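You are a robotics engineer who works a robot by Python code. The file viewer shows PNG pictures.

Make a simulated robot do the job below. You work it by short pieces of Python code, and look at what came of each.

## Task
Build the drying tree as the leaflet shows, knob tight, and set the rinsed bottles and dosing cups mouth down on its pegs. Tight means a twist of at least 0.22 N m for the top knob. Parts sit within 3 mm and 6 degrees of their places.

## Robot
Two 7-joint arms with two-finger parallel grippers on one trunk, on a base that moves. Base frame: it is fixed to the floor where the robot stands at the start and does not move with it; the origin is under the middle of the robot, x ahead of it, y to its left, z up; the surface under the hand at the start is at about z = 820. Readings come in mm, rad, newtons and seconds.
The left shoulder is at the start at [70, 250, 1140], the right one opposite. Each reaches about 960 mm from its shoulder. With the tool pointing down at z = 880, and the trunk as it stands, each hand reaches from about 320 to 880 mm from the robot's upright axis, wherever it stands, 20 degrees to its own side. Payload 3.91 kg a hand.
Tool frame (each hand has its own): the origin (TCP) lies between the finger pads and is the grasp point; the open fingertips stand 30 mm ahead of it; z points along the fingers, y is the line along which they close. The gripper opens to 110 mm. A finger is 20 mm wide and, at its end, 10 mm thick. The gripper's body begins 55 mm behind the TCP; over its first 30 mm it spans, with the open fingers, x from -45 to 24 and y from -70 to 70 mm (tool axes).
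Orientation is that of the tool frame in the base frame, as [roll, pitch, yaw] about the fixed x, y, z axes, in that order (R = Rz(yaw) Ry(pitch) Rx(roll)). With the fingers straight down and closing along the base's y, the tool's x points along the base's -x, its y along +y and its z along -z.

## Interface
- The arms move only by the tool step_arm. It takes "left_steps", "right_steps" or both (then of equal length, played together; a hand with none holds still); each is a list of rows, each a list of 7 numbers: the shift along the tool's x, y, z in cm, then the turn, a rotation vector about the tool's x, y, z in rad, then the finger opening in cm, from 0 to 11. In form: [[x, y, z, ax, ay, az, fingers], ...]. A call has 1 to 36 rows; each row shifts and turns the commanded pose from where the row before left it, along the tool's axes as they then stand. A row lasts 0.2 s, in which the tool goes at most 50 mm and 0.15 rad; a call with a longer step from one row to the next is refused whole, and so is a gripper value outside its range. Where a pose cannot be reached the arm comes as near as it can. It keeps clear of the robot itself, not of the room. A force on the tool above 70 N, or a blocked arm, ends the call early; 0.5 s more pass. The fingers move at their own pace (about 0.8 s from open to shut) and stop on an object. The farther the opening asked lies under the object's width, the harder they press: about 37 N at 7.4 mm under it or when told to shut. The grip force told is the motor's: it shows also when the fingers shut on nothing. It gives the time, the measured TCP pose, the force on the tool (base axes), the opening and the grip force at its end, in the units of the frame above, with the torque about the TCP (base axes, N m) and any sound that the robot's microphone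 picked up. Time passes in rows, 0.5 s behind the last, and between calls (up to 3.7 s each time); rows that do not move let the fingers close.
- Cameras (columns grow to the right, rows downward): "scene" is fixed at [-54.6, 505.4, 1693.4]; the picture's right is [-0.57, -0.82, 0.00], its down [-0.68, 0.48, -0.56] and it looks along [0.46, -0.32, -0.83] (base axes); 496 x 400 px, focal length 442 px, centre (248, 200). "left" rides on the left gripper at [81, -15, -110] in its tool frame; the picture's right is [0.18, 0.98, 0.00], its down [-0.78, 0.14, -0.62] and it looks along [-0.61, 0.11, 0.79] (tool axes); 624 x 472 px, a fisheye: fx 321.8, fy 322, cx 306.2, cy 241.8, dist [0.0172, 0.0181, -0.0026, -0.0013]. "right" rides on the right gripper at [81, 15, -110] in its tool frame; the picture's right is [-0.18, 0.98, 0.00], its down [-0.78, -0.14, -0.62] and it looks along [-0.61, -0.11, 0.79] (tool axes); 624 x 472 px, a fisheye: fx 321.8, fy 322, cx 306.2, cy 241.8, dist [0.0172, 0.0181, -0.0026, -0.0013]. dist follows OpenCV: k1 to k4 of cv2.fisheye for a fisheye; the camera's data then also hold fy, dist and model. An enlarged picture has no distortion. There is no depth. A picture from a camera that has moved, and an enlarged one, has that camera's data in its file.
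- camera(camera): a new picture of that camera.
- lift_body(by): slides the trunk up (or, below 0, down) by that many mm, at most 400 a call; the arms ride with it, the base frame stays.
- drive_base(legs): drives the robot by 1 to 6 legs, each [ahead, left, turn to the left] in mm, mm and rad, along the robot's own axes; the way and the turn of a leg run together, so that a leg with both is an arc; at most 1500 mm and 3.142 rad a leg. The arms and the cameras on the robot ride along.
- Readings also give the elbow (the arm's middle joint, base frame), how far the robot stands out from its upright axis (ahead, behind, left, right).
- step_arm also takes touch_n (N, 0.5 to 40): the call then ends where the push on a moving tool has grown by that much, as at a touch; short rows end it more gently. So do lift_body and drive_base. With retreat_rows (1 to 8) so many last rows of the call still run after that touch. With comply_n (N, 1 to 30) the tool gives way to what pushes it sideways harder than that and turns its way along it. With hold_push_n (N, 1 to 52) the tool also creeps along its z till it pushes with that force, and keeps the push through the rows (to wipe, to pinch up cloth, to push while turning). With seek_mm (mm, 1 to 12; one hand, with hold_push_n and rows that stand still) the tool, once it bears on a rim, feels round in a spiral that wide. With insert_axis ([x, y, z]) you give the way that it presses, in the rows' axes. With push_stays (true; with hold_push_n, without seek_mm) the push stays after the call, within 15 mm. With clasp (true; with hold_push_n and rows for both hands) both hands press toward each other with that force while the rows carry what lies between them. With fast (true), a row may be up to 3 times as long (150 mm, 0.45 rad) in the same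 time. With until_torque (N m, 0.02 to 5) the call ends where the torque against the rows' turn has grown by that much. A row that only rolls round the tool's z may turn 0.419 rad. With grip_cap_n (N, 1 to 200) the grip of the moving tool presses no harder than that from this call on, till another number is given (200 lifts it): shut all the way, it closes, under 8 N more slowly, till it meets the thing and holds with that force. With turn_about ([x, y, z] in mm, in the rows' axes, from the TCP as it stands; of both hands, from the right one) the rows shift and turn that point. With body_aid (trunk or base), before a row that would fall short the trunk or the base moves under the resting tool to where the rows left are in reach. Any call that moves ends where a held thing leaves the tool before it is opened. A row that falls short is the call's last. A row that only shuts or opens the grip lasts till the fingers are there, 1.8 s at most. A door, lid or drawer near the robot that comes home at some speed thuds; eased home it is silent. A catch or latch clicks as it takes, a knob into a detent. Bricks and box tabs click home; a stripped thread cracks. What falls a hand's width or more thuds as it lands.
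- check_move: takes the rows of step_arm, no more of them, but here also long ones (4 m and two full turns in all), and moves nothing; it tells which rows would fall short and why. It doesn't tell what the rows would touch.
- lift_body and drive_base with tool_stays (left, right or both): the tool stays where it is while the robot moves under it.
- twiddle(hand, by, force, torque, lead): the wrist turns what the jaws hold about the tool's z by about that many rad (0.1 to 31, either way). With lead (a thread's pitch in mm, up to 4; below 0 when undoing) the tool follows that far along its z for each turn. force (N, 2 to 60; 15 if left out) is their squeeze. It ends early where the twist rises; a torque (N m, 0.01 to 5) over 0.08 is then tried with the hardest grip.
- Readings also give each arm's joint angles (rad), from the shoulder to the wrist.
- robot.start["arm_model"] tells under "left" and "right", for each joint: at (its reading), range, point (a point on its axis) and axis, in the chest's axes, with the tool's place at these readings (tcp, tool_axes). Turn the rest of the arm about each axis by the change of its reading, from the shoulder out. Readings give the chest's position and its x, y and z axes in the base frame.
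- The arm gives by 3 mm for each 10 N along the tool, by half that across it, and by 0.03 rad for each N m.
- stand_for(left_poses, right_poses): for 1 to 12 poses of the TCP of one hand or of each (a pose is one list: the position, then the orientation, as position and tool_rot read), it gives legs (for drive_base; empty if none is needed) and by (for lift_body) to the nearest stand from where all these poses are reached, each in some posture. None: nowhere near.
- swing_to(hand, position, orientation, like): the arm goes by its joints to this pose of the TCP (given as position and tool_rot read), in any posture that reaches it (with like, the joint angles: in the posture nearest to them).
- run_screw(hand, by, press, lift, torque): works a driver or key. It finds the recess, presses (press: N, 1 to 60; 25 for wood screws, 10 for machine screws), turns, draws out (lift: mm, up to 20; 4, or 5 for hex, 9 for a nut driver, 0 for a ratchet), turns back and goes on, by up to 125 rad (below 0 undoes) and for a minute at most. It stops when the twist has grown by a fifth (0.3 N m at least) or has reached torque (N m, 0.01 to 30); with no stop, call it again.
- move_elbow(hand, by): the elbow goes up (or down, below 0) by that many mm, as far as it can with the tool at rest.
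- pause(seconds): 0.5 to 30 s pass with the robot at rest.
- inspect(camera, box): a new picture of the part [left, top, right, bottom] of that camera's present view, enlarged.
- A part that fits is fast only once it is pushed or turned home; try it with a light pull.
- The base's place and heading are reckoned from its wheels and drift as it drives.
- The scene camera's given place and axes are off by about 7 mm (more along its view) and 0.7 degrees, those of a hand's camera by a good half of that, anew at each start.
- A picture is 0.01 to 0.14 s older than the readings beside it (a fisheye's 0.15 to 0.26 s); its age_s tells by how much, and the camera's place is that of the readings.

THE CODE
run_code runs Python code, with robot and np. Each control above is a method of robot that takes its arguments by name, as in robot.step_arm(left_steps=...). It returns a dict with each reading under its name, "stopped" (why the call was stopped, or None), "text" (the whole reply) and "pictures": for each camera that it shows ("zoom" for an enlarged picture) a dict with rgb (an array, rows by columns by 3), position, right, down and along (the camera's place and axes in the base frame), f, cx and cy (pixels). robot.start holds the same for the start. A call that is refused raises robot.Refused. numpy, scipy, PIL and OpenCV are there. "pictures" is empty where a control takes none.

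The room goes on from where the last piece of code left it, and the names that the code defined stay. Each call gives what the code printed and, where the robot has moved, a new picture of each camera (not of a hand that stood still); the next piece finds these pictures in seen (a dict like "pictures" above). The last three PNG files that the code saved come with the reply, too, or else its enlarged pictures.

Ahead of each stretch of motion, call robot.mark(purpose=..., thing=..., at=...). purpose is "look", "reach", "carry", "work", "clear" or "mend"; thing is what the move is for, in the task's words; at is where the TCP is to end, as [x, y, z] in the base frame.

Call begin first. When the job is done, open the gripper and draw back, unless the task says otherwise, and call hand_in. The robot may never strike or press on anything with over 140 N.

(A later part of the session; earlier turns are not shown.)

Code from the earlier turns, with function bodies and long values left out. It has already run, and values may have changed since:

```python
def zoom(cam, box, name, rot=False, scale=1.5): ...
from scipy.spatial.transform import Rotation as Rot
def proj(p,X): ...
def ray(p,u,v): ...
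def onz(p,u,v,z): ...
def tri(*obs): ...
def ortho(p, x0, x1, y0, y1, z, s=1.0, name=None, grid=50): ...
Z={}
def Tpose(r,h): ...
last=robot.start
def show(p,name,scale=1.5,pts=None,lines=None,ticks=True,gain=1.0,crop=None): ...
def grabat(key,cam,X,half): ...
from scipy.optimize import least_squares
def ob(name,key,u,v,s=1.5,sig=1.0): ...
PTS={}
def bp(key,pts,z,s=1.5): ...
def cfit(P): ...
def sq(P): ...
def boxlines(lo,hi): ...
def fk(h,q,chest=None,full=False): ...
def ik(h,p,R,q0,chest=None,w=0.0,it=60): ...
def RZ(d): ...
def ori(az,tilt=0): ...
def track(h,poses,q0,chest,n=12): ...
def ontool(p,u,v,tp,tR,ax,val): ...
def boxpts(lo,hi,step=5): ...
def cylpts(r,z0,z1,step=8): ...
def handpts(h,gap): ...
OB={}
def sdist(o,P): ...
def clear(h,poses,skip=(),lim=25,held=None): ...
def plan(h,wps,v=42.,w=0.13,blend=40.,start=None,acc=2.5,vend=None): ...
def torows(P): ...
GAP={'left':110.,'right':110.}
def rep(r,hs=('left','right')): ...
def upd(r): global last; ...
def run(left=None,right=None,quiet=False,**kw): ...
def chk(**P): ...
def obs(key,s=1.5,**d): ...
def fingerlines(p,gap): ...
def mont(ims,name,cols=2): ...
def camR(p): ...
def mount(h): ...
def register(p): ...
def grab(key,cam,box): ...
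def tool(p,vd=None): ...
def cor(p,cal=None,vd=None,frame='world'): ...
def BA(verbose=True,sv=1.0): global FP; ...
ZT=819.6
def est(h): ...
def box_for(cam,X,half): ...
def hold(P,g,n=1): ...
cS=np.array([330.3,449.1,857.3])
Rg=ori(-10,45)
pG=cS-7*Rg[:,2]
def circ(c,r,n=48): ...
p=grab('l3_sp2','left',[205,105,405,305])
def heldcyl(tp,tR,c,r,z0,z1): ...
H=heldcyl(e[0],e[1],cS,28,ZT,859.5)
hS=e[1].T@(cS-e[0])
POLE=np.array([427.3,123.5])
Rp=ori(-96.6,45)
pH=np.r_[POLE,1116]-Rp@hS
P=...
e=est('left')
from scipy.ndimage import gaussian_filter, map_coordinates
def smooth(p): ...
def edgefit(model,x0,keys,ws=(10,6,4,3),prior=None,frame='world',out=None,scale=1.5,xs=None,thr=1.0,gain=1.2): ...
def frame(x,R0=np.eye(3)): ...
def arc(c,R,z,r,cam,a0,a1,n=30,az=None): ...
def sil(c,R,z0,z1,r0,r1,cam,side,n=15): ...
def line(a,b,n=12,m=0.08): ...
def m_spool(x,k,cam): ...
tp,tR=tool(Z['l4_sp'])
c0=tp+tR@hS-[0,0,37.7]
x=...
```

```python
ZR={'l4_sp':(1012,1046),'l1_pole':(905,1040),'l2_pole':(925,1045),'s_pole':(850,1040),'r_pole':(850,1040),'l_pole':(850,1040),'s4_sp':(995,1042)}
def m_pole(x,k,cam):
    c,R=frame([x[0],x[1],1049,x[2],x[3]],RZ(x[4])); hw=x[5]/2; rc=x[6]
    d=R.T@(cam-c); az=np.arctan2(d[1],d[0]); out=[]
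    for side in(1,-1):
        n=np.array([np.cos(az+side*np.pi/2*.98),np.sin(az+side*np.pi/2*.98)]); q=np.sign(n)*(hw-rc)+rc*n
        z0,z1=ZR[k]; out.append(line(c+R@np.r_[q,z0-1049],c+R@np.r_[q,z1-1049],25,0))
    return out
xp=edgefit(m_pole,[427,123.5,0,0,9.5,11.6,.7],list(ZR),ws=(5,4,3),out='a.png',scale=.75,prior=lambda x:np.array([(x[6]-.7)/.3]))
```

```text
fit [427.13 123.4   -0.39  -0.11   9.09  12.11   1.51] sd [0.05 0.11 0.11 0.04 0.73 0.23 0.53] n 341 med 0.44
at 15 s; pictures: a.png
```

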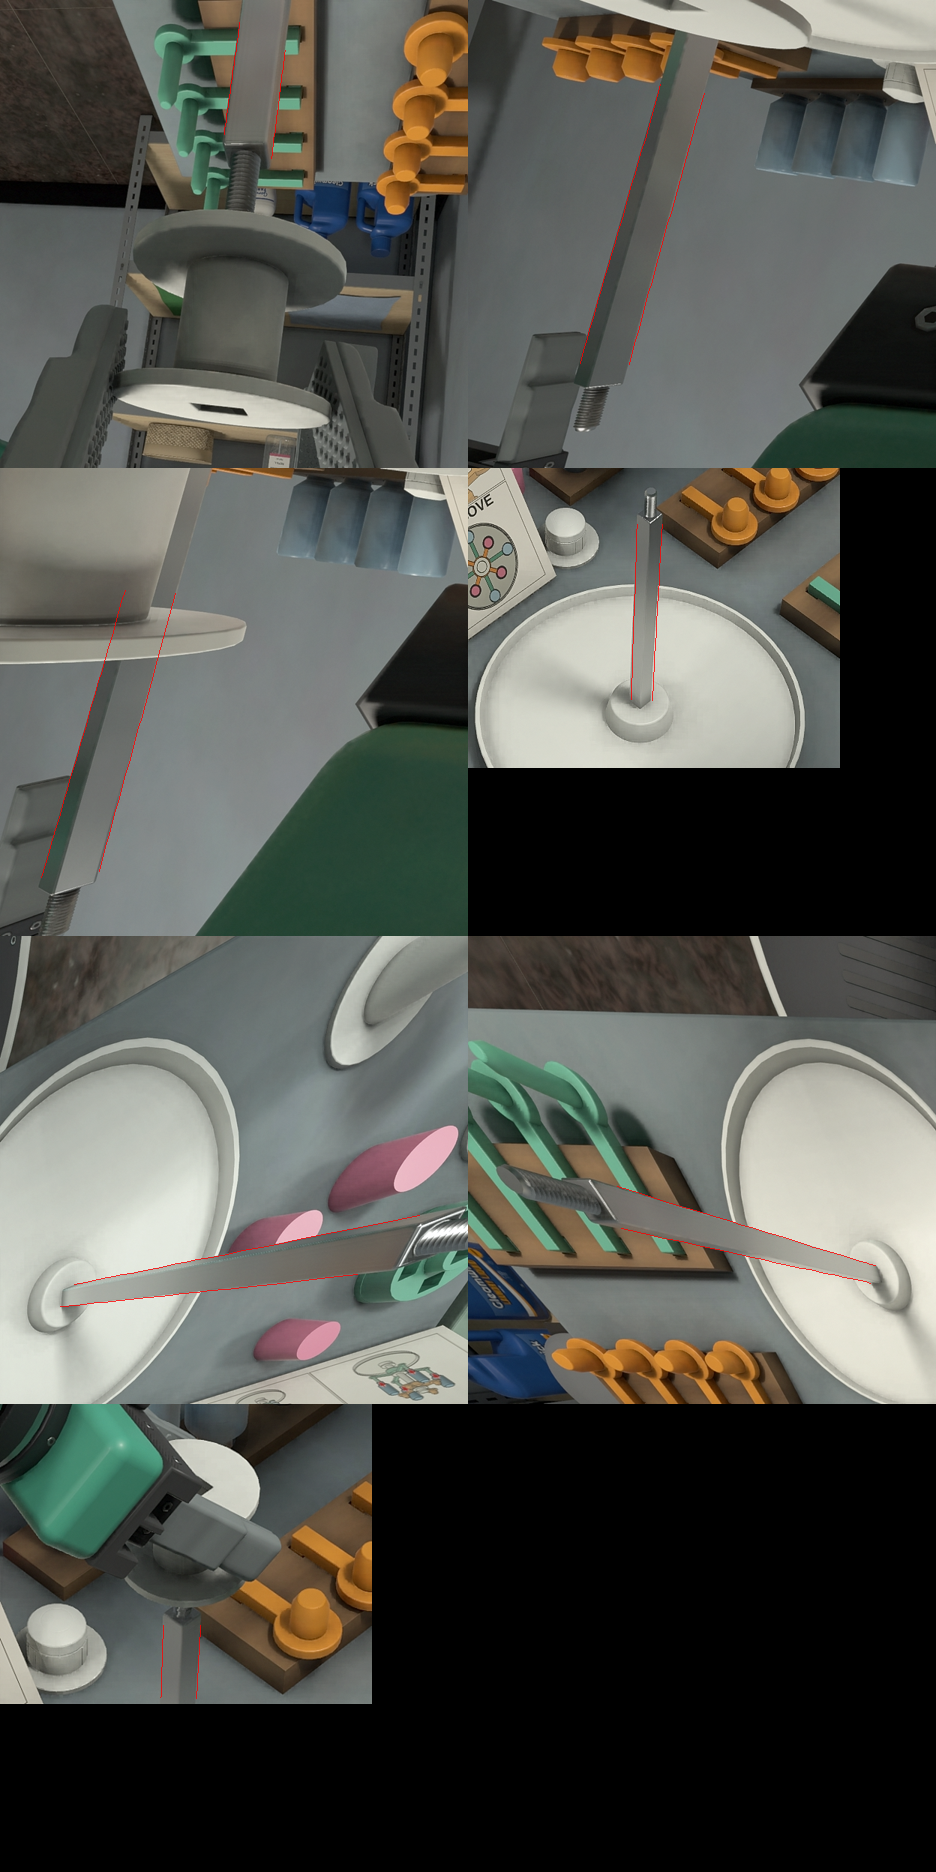

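```python
POLE=np.array([427.13,123.4])
def wrows(h,steps,g=None,R=None):
    """rows from base-frame shifts (mm)"""
    R=Tpose(last,h)[1] if R is None else R
    return [list(R.T@np.array(s,float)/10)+[0,0,0,(GAP[h] if g is None else g)/10] for s in steps]
dx,dy=POLE-x[:2]
st=[[dx*.6,dy*.6,-3],[dx*.4,dy*.4,-4]]+[[0,0,-5]]*3+[[0,0,-3.5]]+[[0,0,-1.8]]*5+[[0,0,-3]]*2
print(np.sum(st,0))
robot.mark(purpose='carry',thing='short spool',at=(tp+[dx,dy,-236]).tolist())
r=run(left=wrows('left',st,R=tR),touch_n=3)
e=est('left'); print(e[0])
show(grab('l5_sp','left',[205,40,415,270]),'a.png',gain=1.2)
```

```text
[ -1.845   1.44  -40.5  ]
t 18.1 stopped: None
  left [428.0, 129.9, 1080.6] [-3.138, 0.782, 1.459] F [0.3, 0.1, -0.1] T [-0.03, 0.01, 0.01] gap 53.7 grip 9.1 
    q [1.332, 1.009, -1.04, 2.225, 2.028, -1.208, -0.492] elb [293.9, 579.0, 1094.5]
  | left joints allow a turn about the tool's z of: [2.618, -3.665]
[ 428.039  130.028 1080.774]
at 18 s; pictures: scene, left, a.png
```

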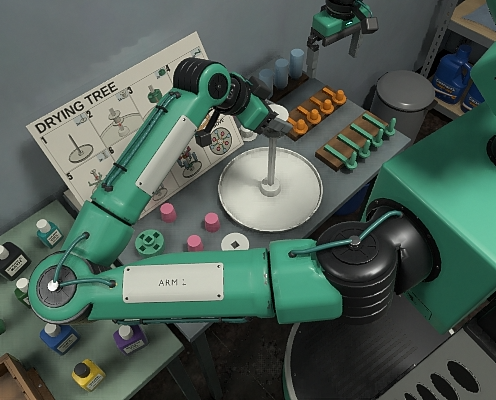

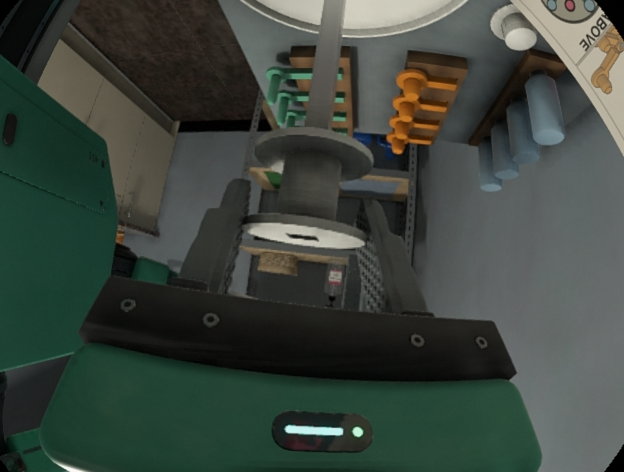

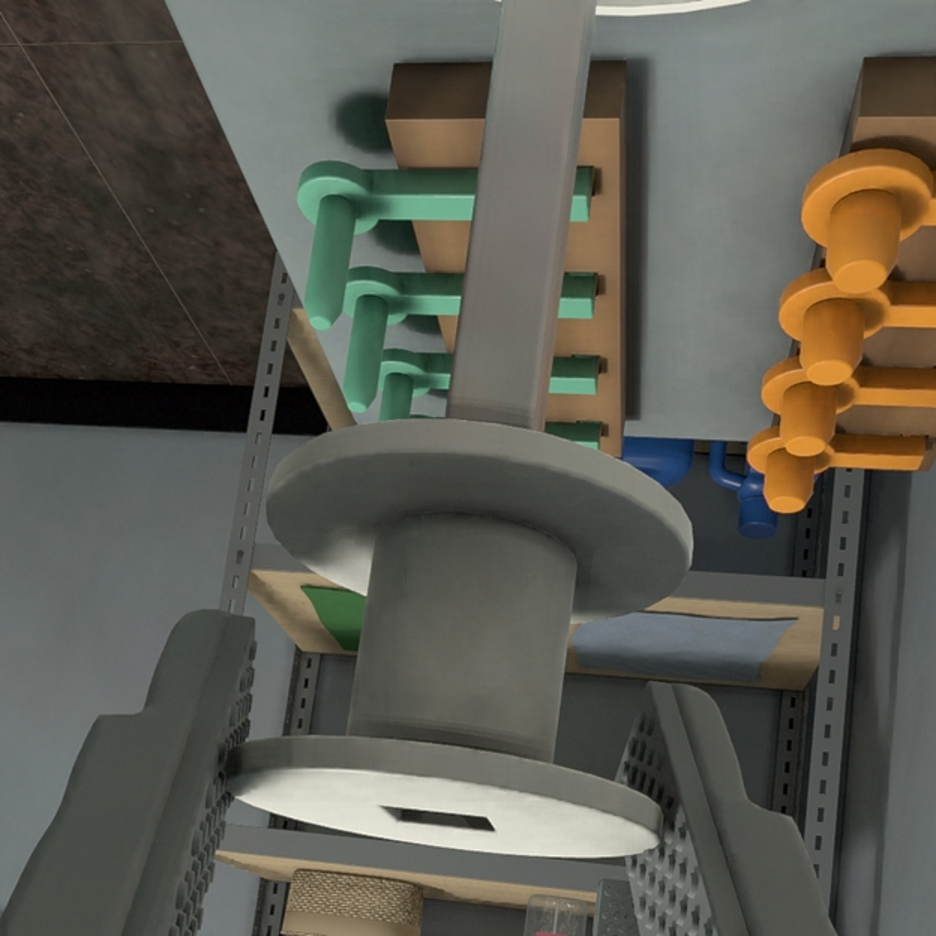

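```python
def zon(key,u,v,xy,s=1.5):
    o,d=ray(cor(Z[key]),u/s,v/s); t=((np.array(xy)-o[:2])@d[:2])/(d[:2]@d[:2]); return o+d*t
print(zon('s_pole',459,641,[420.4,128.2],2), zon('l_racks',821,186,[432,130.2]), zon('r_pole',123,741,[433.9,118.5]))
def m_boss(x,k,cam):
    c=np.array([x[0],x[1],ZT]);R=np.eye(3)
    return [arc(c,R,x[2]-ZT,x[3],cam,-140,140),arc(c,R,x[4]-ZT,x[5],cam,-60,60)]
xb=edgefit(m_boss,[427,123.4,841,20,824,24],['s_pole','l_racks','r_pole'],ws=(10,6,4),out='a.png',scale=1)
```

```text
[420.507 128.335 851.643] [432.181 130.2   852.616] [434.366 118.453 850.941]
fit [427.54 123.37 848.62  21.8  831.3   25.87] sd [0.08 0.07 0.23 0.08 0.56 0.24] n 179 med 0.22
at 18 s; pictures: a.png
```

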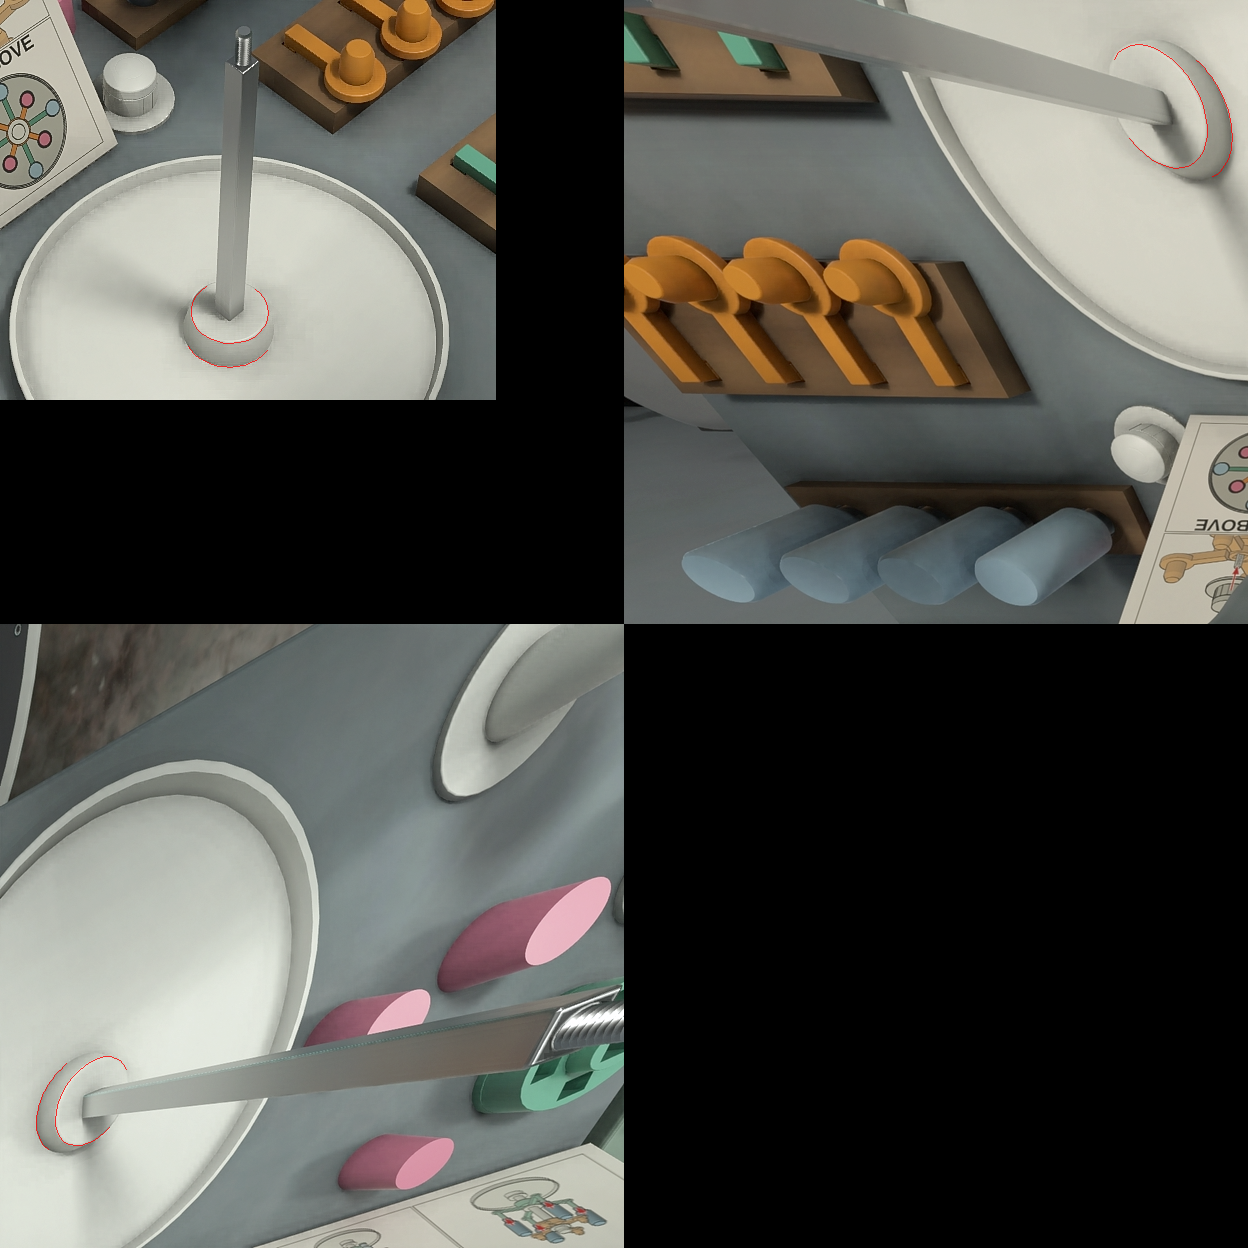

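```python
def ramp(total,vmax,n0=2):
    n=int(np.ceil(abs(total)/vmax+n0)); w=np.minimum(1,np.minimum(np.arange(1,n+1),np.arange(n,0,-1))/(n0+1.)); return w/w.sum()*total
e=est('left'); tR=e[1]
print(clear('left',[(e[0]+[0,0,-s],tR,54) for s in (0,90,188)]))
robot.mark(purpose='carry',thing='short spool',at=(e[0]+[0,0,-187]).tolist())
r=run(left=wrows('left',[[0,0,-s] for s in ramp(180,16)],R=tR),comply_n=3)
if r['stopped'] is None and abs(r['left_contact_force'][2])<3:
    r=run(left=wrows('left',[[0,0,-2]]*2+[[0,0,-1.3]]*6,R=tR),touch_n=2)
e=est('left'); print(e[0])
show(grab('l6_sp','left',[205,40,415,270]),'a.png',gain=1.2)
```

```text
[(12.2, 'pole', 'boss', 2), (18.4, 'pole', 'finger', 0), (19.8, 'pole', 'body', 1)]
t 21.4 stopped: None
  left [428.4, 129.5, 898.8] [-3.138, 0.782, 1.458] F [-0.1, 0.0, -0.6] T [0.0, 0.0, -0.01] gap 53.7 grip 10.0 
    q [0.981, 1.033, -1.19, 2.208, 1.731, -0.993, -0.709] elb [256.8, 589.2, 1021.6]
  | left joints allow a turn about the tool's z of: [2.269, -3.665]
t 23.2 stopped: stopped in row 7 (left hand): the force on the tool changed by as much as was asked; the commanded pose now lies on the row's line, as far along as the tool got
  left [428.6, 129.1, 892.9] [-3.138, 0.782, 1.459] F [0.3, -0.2, -0.5] T [0.01, 0.05, 0.02] gap 53.7 grip 9.5 
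    q [0.967, 1.03, -1.196, 2.201, 1.721, -0.984, -0.717] elb [258.4, 582.5, 1018.2]
  | left joints allow a turn about the tool's z of: [2.269, -3.665]
  | stopped in row 7 (left hand): the force on the tool changed by as much as was asked; the commanded pose now lies on the row's line, as far along as the tool got
[428.488 129.515 893.172]
at 23 s; pictures: scene, left, a.png
```

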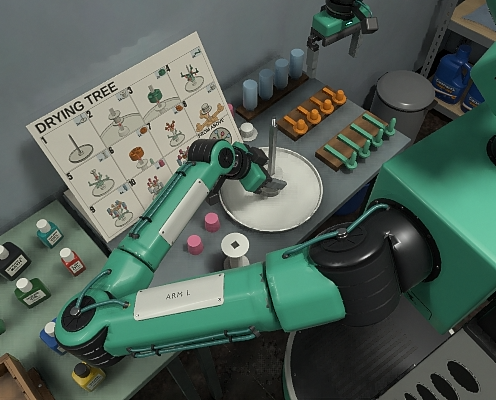

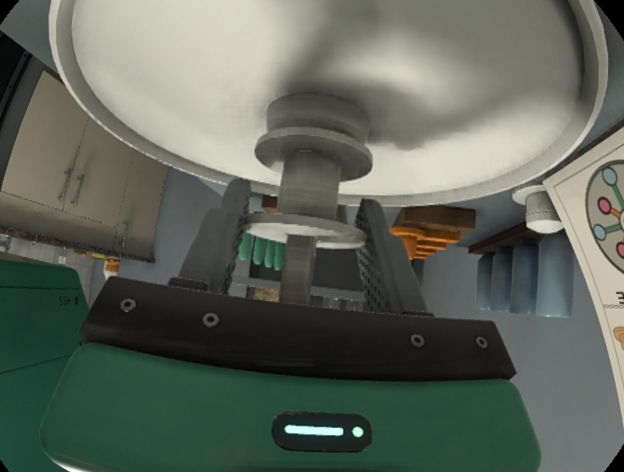

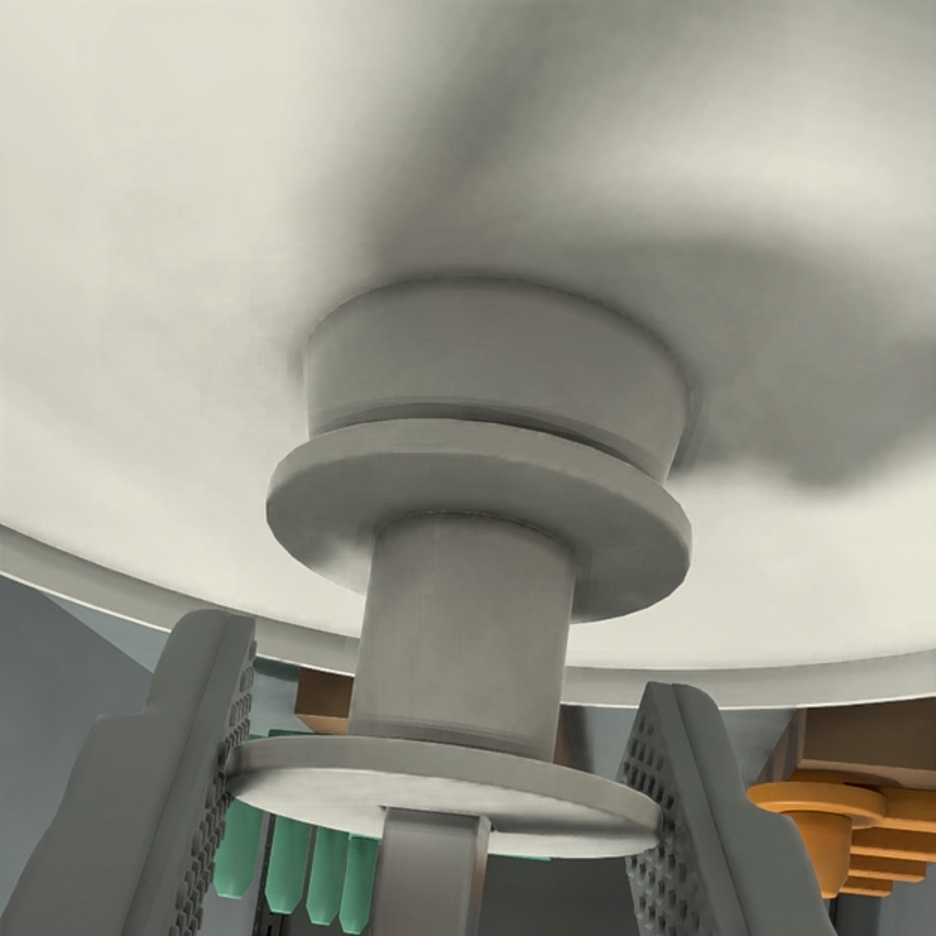

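```python
obs_h=np.array([PTS[n] for n in('hNR','hNL','hFL','hFR')]); print(sq(obs_h))
cH=obs_h.mean(0)[:2]
OB['spool']=('cyl',*POLE,28,850,890.5); OB['ghub']=('cyl',*cH,31,ZT,843.5); OB['ghubb']=('cyl',*cH,12.5,ZT,854)
AZ=-12; Rg=ori(AZ,45); fw=RZ(AZ)@[1,0,0]
pG=np.r_[cH,851.3]-8*fw
e=est('left')
P0=[e,(e[0],e[1],72.)]
P0=P0+plan('left',[(e[0]+[6,62,42],e[1],78),([440,300,975],ori(-55,45),78),(pG+[-6,0,75],Rg,78),(pG+[0,0,4],Rg,78)],start=P0[-1],blend=[30,60,35],w=.125)[1:]
print(len(P0),clear('left',P0[1:])); chk(left=P0)
robot.mark(purpose='reach',thing='green hub',at=pG.tolist())
r=run(left=P0)
e=est('left'); print(e[0],pG)
p=grab('l7_h','left',[205,105,415,315])
def m_hub(x,k,cam):
    c,R=frame(x); r=x[5]
    return [arc(c,R,0,r,cam,-65,65),arc(c,R,23.8,r,cam,-60,60),arc(c,R,23.8,r,cam,115,140,8),arc(c,R,23.8,r,cam,-140,-115,8),sil(c,R,5,22,r,r,cam,1),sil(c,R,5,22,r,r,cam,-1),arc(c,R,34,12.4,cam,-180,180,40)]
x=edgefit(m_hub,np.r_[cH,ZT,0,0,30.8],['l7_h'],out='a.png',ws=(14,8,4,3),prior=lambda x:np.r_[x[3:5]/.1,(x[5]-30.8)/.05])
```

```text
(array([454.9, 431.2, 854.5]), array([13.3, 13.1, 13.2, 13.2]), np.float64(17.7))
19 [(7.4, 'spool', 'finger', 0), (7.4, 'table', 'finger', 17), (7.9, 'ghub', 'finger', 16), (11.6, 'pole', 'boss', 0), (17.2, 'ohubb', 'cam', 17), (19.1, 'ohub', 'cam', 17), (19.3, 'pole', 'body', 0), (22.4, 'c2', 'finger', 17), (22.8, 'gtable', 'finger', 17), (24.9, 'c3', 'finger', 17)]
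every row is in reach
t 27.5 stopped: None
  left [445.6, 431.6, 852.6] [-3.133, 0.788, 2.937] F [0.0, -0.5, -0.2] T [0.01, -0.02, 0.01] gap 77.5 grip 0.0 
    q [0.883, 1.716, -1.438, 2.304, 0.515, -0.485, 1.016] elb [42.5, 648.5, 1160.3]
  | left joints allow a turn about the tool's z of: [5.934, -2.094]
[445.19  432.67  852.834] [447.071 432.888 851.3  ]
fit [453.43 432.96 817.75   2.62   2.52  30.8 ] sd [0.27 0.07 0.08 0.16 0.14 0.05] n 130 med 1.01
at 27 s; pictures: scene, left, a.png
```

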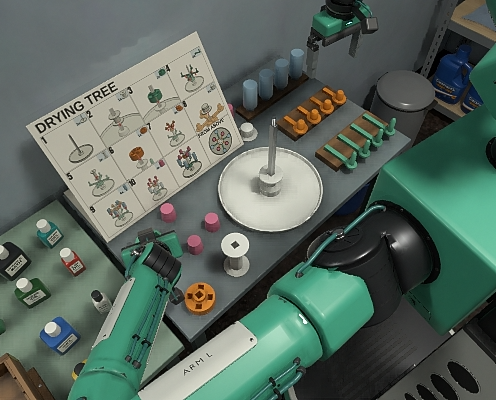

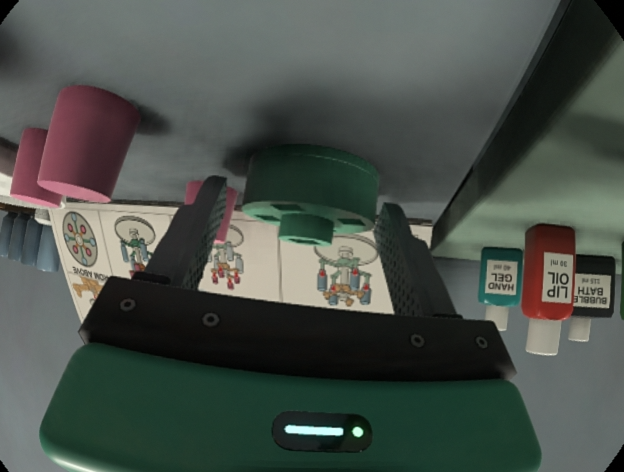

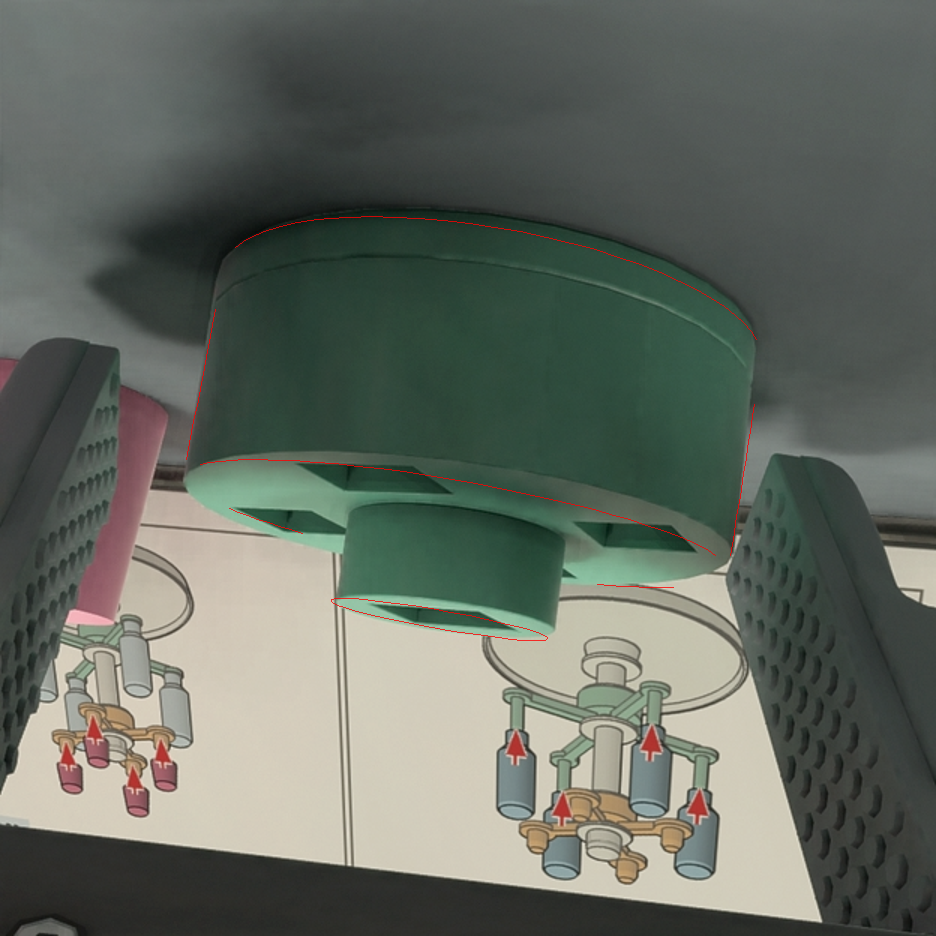

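```python
def edgefit(model,x0,keys,ws=(10,6,4,3),prior=None,frame='world',out=None,scale=1.5,thr=0.8,gain=1.2,quiet=False):
    x=np.array(x0,float); C={k:cor(Z[k],frame=frame) for k in keys}
    def pp(x,k): return [proj(C[k],c) for c in model(x,k,np.asarray(C[k]['position']))]
    for w in ws:
        M={}
        for k in keys:
            U=pp(x,k); T=np.vstack([np.gradient(u,axis=0) for u in U]); U=np.vstack(U); N=np.c_[-T[:,1],T[:,0]]; N/=np.linalg.norm(N,axis=1)[:,None]+1e-9
            s=np.arange(-w-1,w+1.01,0.25); Q=U[:,None]+s[None,:,None]*N[:,None]-0.5; im=smooth(Z[k])
            V=np.stack([map_coordinates(im[...,c],[Q[...,1],Q[...,0]],order=1,mode='nearest') for c in range(3)],-1)
            G=np.linalg.norm(V[:,8:]-V[:,:-8],axis=-1)/2; ss=s[4:-4]; j=(G*np.exp(-.5*(ss/(1.2*w))**2)).argmax(1); g=G[np.arange(len(j)),j]
            ok=(g>thr)&(j>0)&(j<len(ss)-1)&(U[:,0]>3)&(U[:,1]>3)&(U[:,0]<im.shape[1]-3)&(U[:,1]<im.shape[0]-3)
            M[k]=(U+ss[j][:,None]*N,N,ok,np.minimum(g/3,1))
        fs=max(w/4,.8)
        def raw(x): return np.concatenate([(((np.vstack(pp(x,k))-M[k][0])*M[k][1]).sum(1)*M[k][3])[M[k][2]] for k in keys])
        def res(x):
            r=raw(x); r=np.sign(r)*fs*np.sqrt(np.log1p((r/fs)**2))
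            return np.r_[r,prior(x)] if prior else r
        s=least_squares(res,x,x_scale='jac'); x=s.x
    sd=np.sqrt(np.diag(np.linalg.pinv(s.jac.T@s.jac)))
    if not quiet: print('fit',x.round(2),'sd',sd.round(2),'n',len(s.fun),'med',np.median(np.abs(raw(x))).round(2))
    if out:
        ims=[show(Z[k],None,scale,lines=[(u,(255,0,0,200)) for u in pp(x,k)],gain=gain) for k in keys]
        if out=='ret': return x,ims
        mont(ims,out,cols=min(2,len(ims)))
    return x
def m_hub(x,k,cam):
    c,R=frame(x); r=x[5]; h1,h2=x[6],x[7]
    return [arc(c,R,0,r,cam,-65,65),arc(c,R,h1,r,cam,-70,70),arc(c,R,h1,r,cam,100,140,10),arc(c,R,h1,r,cam,-140,-100,10),sil(c,R,5,22,r,r,cam,1),sil(c,R,5,22,r,r,cam,-1),arc(c,R,h2,12.4,cam,-180,180,40),sil(c,R,28,33,12.4,12.4,cam,1,6),sil(c,R,28,33,12.4,12.4,cam,-1,6)]
x=edgefit(m_hub,np.r_[454,432.5,817.3,0,0,30.8,24,34],['l7_h'],out='a.png',ws=(14,8,4,3),prior=lambda x:np.r_[x[3:5]/.03,(x[5]-30.75)/.01,(x[6:8]-[24,34])/.1])
print(tool(Z['l7_h'])[0])
```

```text
fit [454.32 432.23 817.43   0.01   0.01  30.75  23.89  33.98] sd [0.15 0.04 0.07 0.03 0.03 0.01 0.05 0.06] n 161 med 0.44
[445.19  432.67  852.834]
at 27 s; pictures: a.png
```

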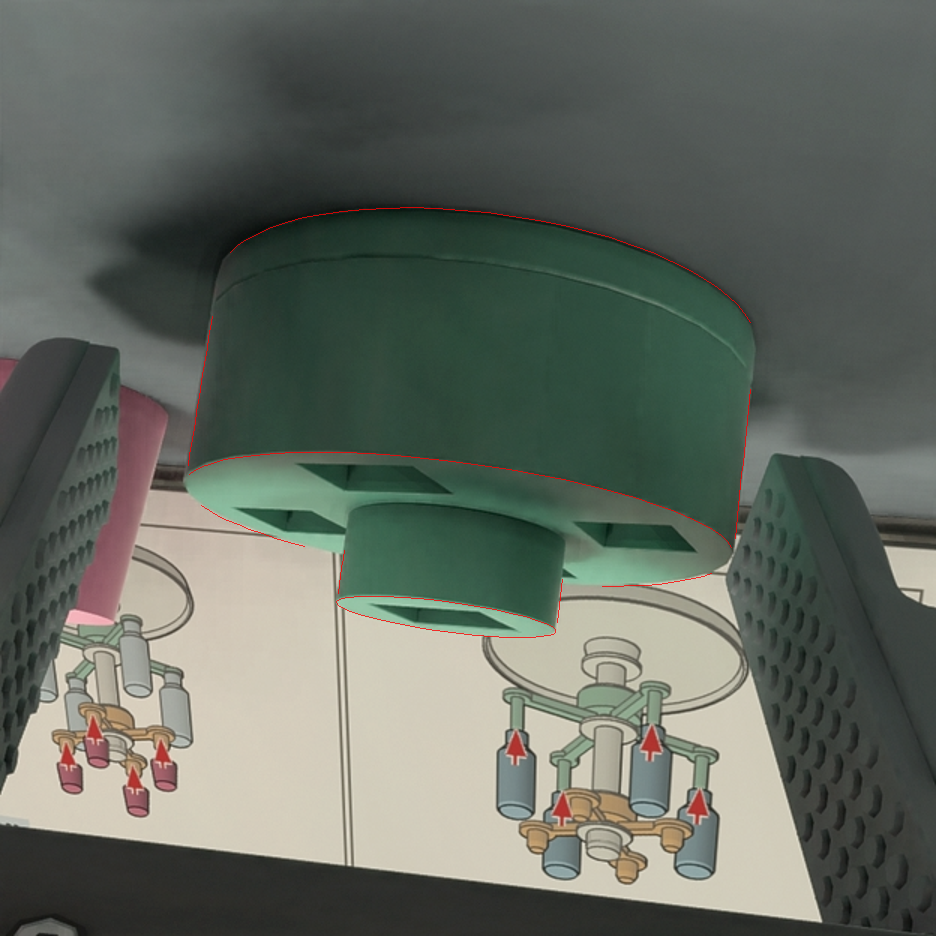

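```python
tp,tR=tool(Z['l7_h']); d=np.r_[x[:2],x[2]+31.4]-8*fw-tp; print(d)
robot.mark(purpose='reach',thing='green hub',at=pG.tolist())
rows=wrows('left',[d*.6],g=73,R=tR)+wrows('left',[d*.4],g=68,R=tR)+[[0,0,0,0,0,0,6.8],[0,0,0,0,0,0,5.65]]
r=run(left=rows)
e=est('left'); p=grab('l8_h','left',[205,105,415,315])
x0=x.copy(); x0[:3]=tool(p)[0]+(x[:3]-tp-d)
x=edgefit(m_hub,x0,['l8_h'],out='a.png',ws=(12,8,4,3),prior=lambda x:np.r_[x[3:5]/.5,(x[5]-30.75)/.01,(x[6:8]-[23.9,34])/.05])
print(x0,tool(p)[0])
```

```text
[ 1.306  1.226 -4.006]
t 29.2 stopped: None
  left [448.3, 433.4, 850.5] [-3.133, 0.785, 2.937] F [-0.5, -0.1, 0.5] T [0.02, 0.0, 0.0] gap 61.3 grip 21.3 
    q [0.88, 1.705, -1.44, 2.292, 0.511, -0.48, 1.016] elb [44.1, 647.9, 1156.8]
  | left_mean force: [-0.21, -0.07, 0.1]
  | right_mean force: [0.03, -0.02, 0.07]
  | left joints allow a turn about the tool's z of: [5.934, -2.094]
fit [453.71 432.25 821.     0.09   0.34  30.75  23.91  33.99] sd [0.14 0.04 0.05 0.07 0.09 0.01 0.04 0.04] n 161 med 0.46
[455.536 432.096 819.083   0.013   0.008  30.751  23.893  33.981] [447.711 433.759 850.483]
at 29 s; pictures: scene, left, a.png
```

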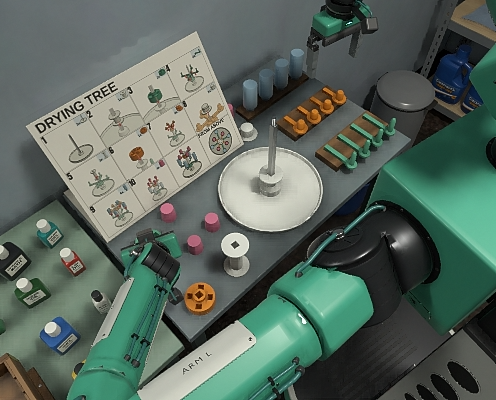

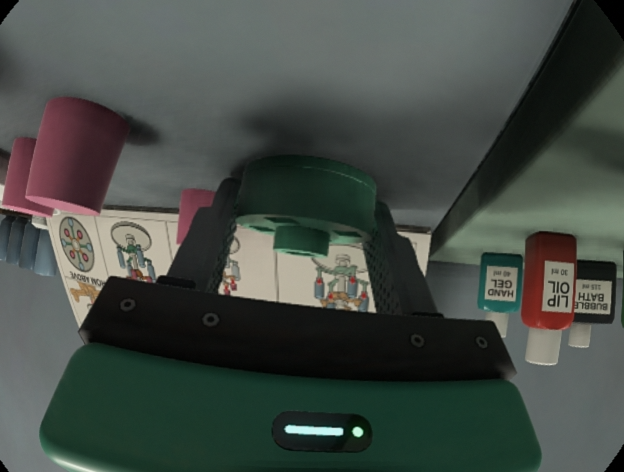

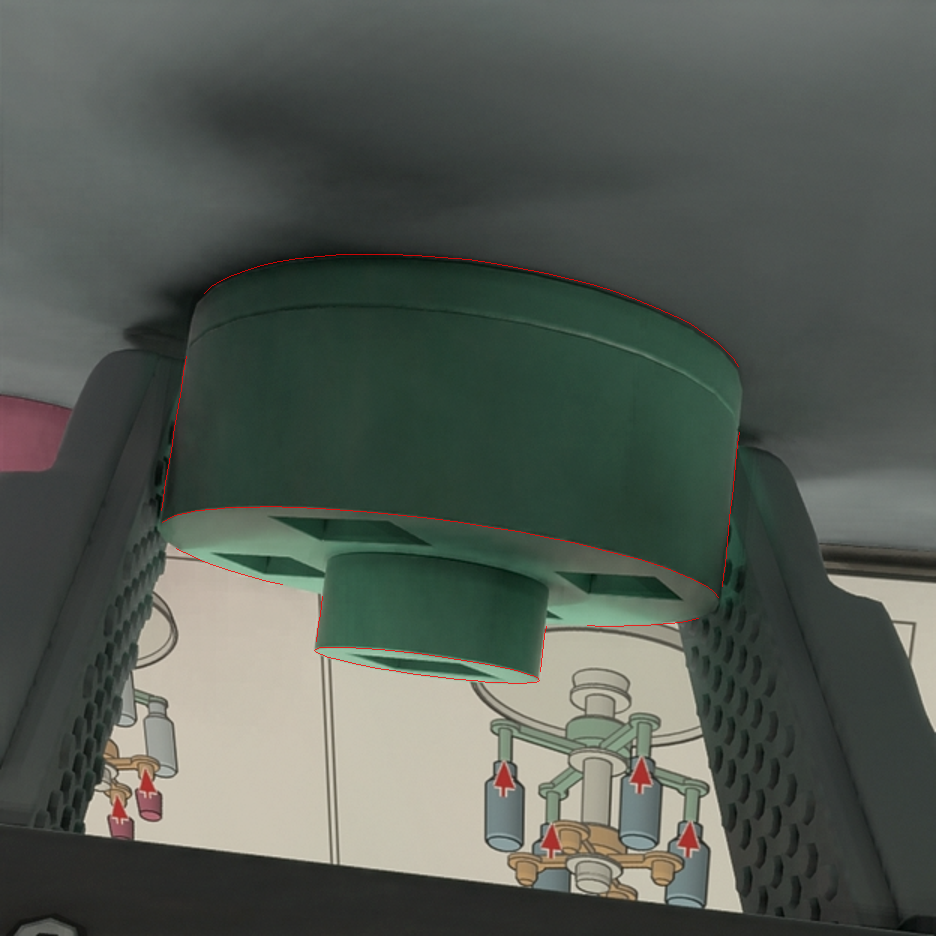

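```python
def rect(c,R,cx,cy,hx,hy,z,n=8):
    q=np.array([[cx-hx,cy-hy,z],[cx+hx,cy-hy,z],[cx+hx,cy+hy,z],[cx-hx,cy+hy,z]])@R.T+c
    return [line(q[i],q[(i+1)%4],n,.15) for i in range(4)]
def hubmodel(socks,off=0):
    def m(x,k,cam):
        c,R=frame(x,RZ(x[8])); o=m_hub(x,k,cam)
        for a in socks: o+=rect(c,R@RZ(a+off),20.7,0,5.2,6.15,x[6])
        return o+rect(c,R,0,0,6.6,6.6,x[7])
    return m
pri=lambda x:np.r_[x[3:5]/.5,(x[5]-30.75)/.01,(x[6:8]-[23.9,34])/.05]
xa=edgefit(hubmodel((180,90,270)),np.r_[454.32,432.23,817.43,0,0,30.75,23.9,34,17.7],['l7_h'],ws=(5,4,3),prior=pri)
xb=edgefit(hubmodel((180,90,270)),np.r_[x,17.7],['l8_h'],ws=(5,4,3),prior=pri,out='a.png')
```

```text
fit [454.09 432.28 817.41   0.03   0.15  30.75  23.84  34.02  17.9 ] sd [0.13 0.04 0.05 0.05 0.07 0.01 0.03 0.04 0.25] n 286 med 0.32
fit [453.65 432.23 821.05  -0.03   0.22  30.75  23.87  34.02  17.74] sd [0.13 0.04 0.04 0.05 0.06 0.01 0.03 0.04 0.29] n 287 med 0.42
at 29 s; pictures: a.png
```

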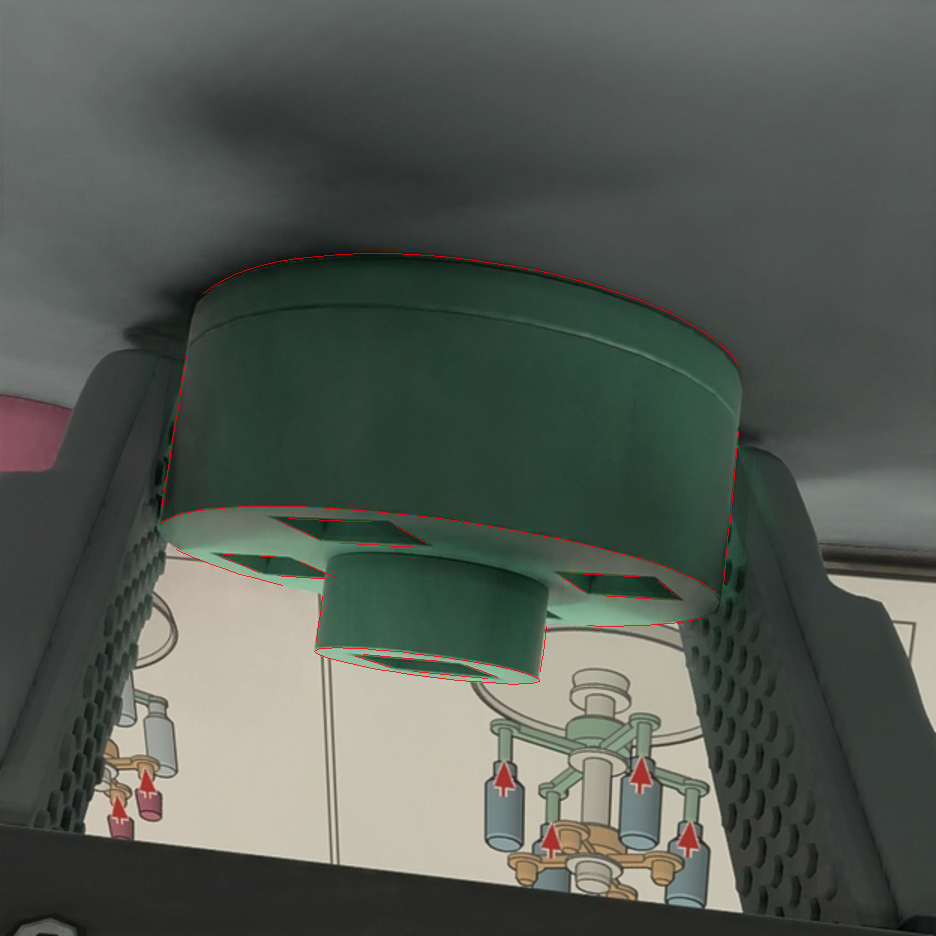

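```python
def inhand(key,x,yaw=0):
    tp,tR=tool(Z[key]); c,R=frame(x,RZ(yaw)); return tR.T@(c-tp),tR.T@R
def toolfor(hp,hR,c,R):
    tR=R@hR.T; return np.array(c)-tR@hp,tR
PYAW=9.3
hp,hR=inhand('l8_h',xb,xb[8]); print(hp)
pH,Rp=toolfor(hp,hR,np.r_[POLE,1077],RZ(PYAW-90))
e=est('left'); e=(e[0]+[0,0,-0.8],e[1],56.5)
H=cylpts(31,0,24,6)@hR.T+hp
for k in('ghub','ghubb'): OB.pop(k)
P=plan('left',[(e[0]+[-3,0,70],e[1],56.5),([445,380,1030],ori(-45,45),56.5),(pH+[5,70,14],ori(-97,45),56.5),(pH,Rp,56.5)],start=e,v=42,w=0.13,blend=[35,60,35])
print(len(P),clear('left',P[1:],held=H)); chk(left=P)
robot.mark(purpose='carry',thing='green hub',at=pH.tolist())
r=run(left=P)
e=est('left'); print(e[0],pH)
show(grab('l9_h','left',[205,50,415,270]),'a.png',gain=1.2)
show(grabat('s9_h','scene',np.r_[POLE,1075],32),'b.png',2)
```

```text
[16.466 -0.098 25.151]
19 [(8.4, 'table', 'held', 0), (9.5, 'table', 'finger', 0), (12.7, 'pole', 'held', 15), (19.9, 'ohubb', 'cam', 0), (20.4, 'pole', 'finger', 16), (21.8, 'ohub', 'cam', 0)]
every row is in reach
t 33.3 stopped: None
  left [430.4, 128.4, 1105.4] [-3.138, 0.786, 1.216] F [-0.9, 0.9, -0.9] T [-0.01, -0.01, -0.02] gap 61.3 grip 21.2 
    q [1.264, 0.885, -0.894, 2.114, 2.138, -1.431, -0.663] elb [326.9, 552.0, 1068.7]
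  | left joints allow a turn about the tool's z of: [2.443, -4.363]
[ 429.1    129.101 1105.55 ] [ 429.519  129.166 1106.406]
at 33 s; pictures: scene, left, a.png, b.png
```

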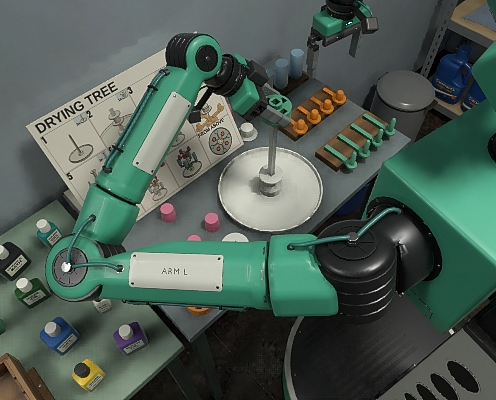

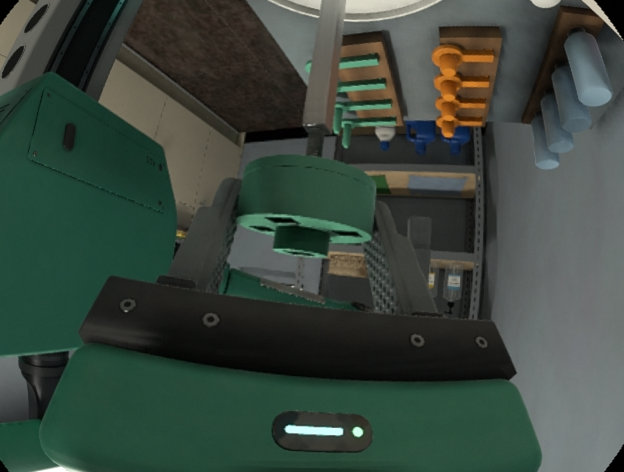

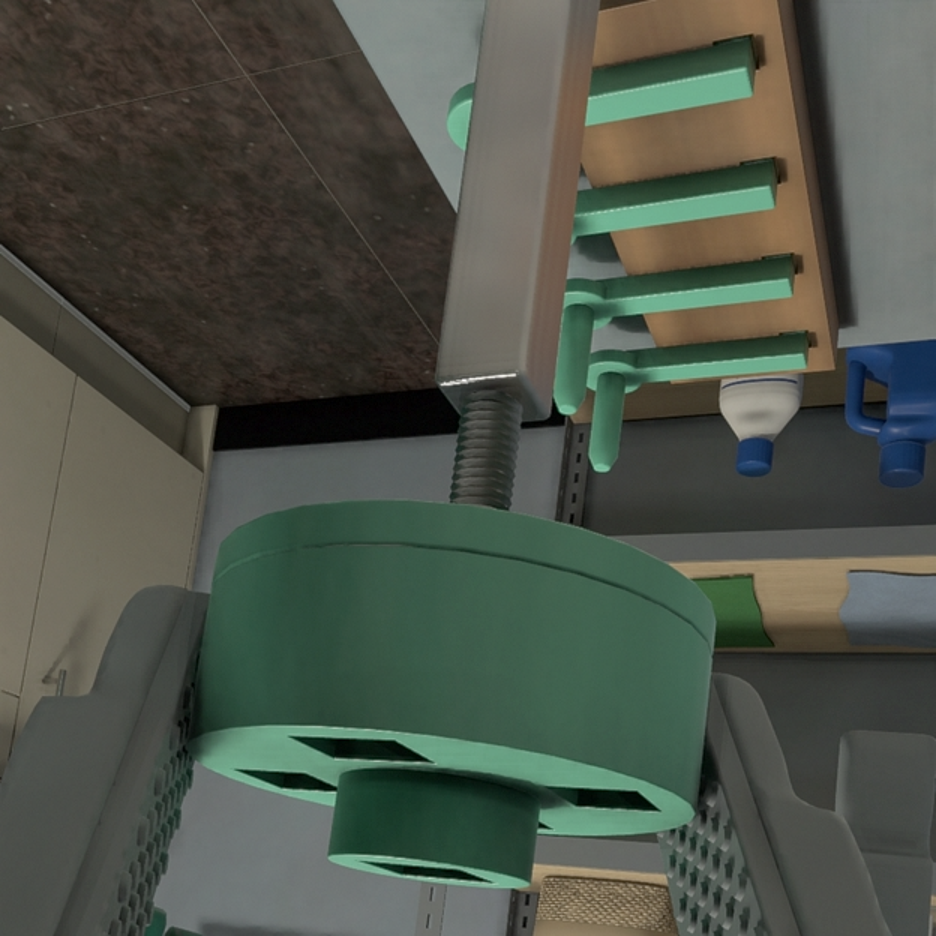

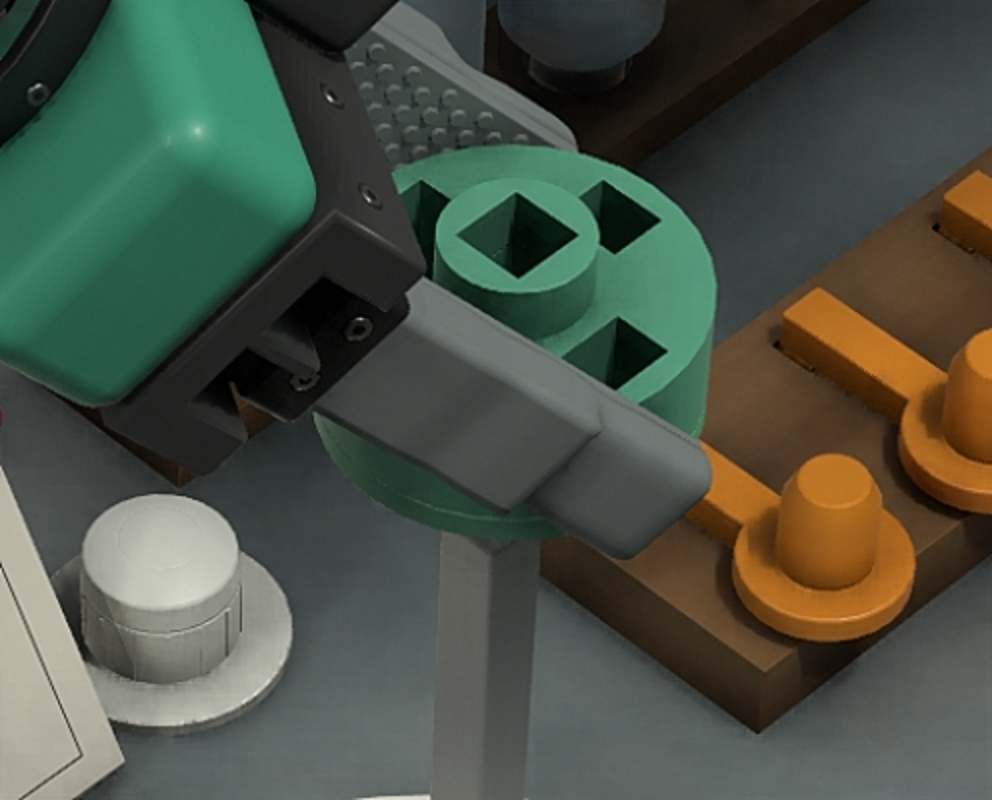

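```python
def pole_curves(cam,xy,yaw,z0,z1,top=False,stud=None):
    c=np.r_[xy,1049.]; R=RZ(yaw); hw=6.0; rc=1.1
    d=R.T@(cam-c); az=np.arctan2(d[1],d[0]); out=[]
    for side in(1,-1):
        n=np.array([np.cos(az+side*np.pi/2*.98),np.sin(az+side*np.pi/2*.98)]); q=np.sign(n)*(hw-rc)+rc*n
        out.append(line(c+R@np.r_[q,z0-1049],c+R@np.r_[q,z1-1049],25,0))
    return out
def relfit(mobj,x0,n,keys,ranges,prior,marks=(),**kw):
    """x = object params (n), view shift (3), pole xy (2); marks: (key,name,u,v)"""
    def m(x,k,cam):
        d=x[n:n+3] if Z[k]['cam']!='scene' else np.zeros(3); cam=cam+d
        o=mobj(x[:n],k,cam)+(pole_curves(cam,x[n+3:n+5],PYAW,*ranges[k]) if k in ranges else [])
        return [c-d for c in o]
    Ck={k:cor(Z[k]) for k in keys}
    def pr(x):
        o=[prior(x[:n]),x[n:n+3]/1.5,(x[n+3:n+5]-POLE)/.3]
        for k,nm,u,v in marks: o.append((proj(Ck[k],PTS[nm]-x[n:n+3])-np.array([u,v])/1.5)/1.5)
        return np.concatenate(o)
    x=edgefit(m,np.r_[x0,0,0,0,POLE],keys,prior=pr,**kw); return x
def mo(x,k,cam):
    c,R=frame(x,RZ(x[8]))
    if k[0]=='s': return [arc(c,R,0,x[5],cam,-70,15),arc(c,R,x[6],x[5],cam,70,200),arc(c,R,x[7],12.4,cam,-180,180,40)]+rect(c,R,0,0,6.6,6.6,x[7])+rect(c,R@RZ(270),20.7,0,5.2,6.15,x[6])[:3]
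    return hubmodel((90,0,180))(x,k,cam)
tp,tR=tool(Z['l9_h']); c0=tp+tR@hp
x=relfit(mo,np.r_[c0,0,0,30.75,23.9,34,PYAW],9,['l9_h','s9_h'],{'l9_h':(1005,1046),'s9_h':(985,1040)},pri,marks=[('l9_h','pNL',437,383),('l9_h','pFL',521,376)],ws=(8,5,3),out='a.png',scale=1.2)
print(c0,x[12:14]-x[:2])
```

```text
fit [ 426.64  121.71 1076.02   -0.1    -0.17   30.75   23.79   34.02    9.8     0.03   -0.73    0.03  427.25  123.41] sd [0.12 0.11 0.15 0.06 0.05 0.01 0.03 0.04 0.23 0.12 0.17 0.15 0.12 0.11] n 541 med 0.27
[ 426.812  123.366 1076.13 ] [0.609 1.703]
at 33 s; pictures: a.png
```

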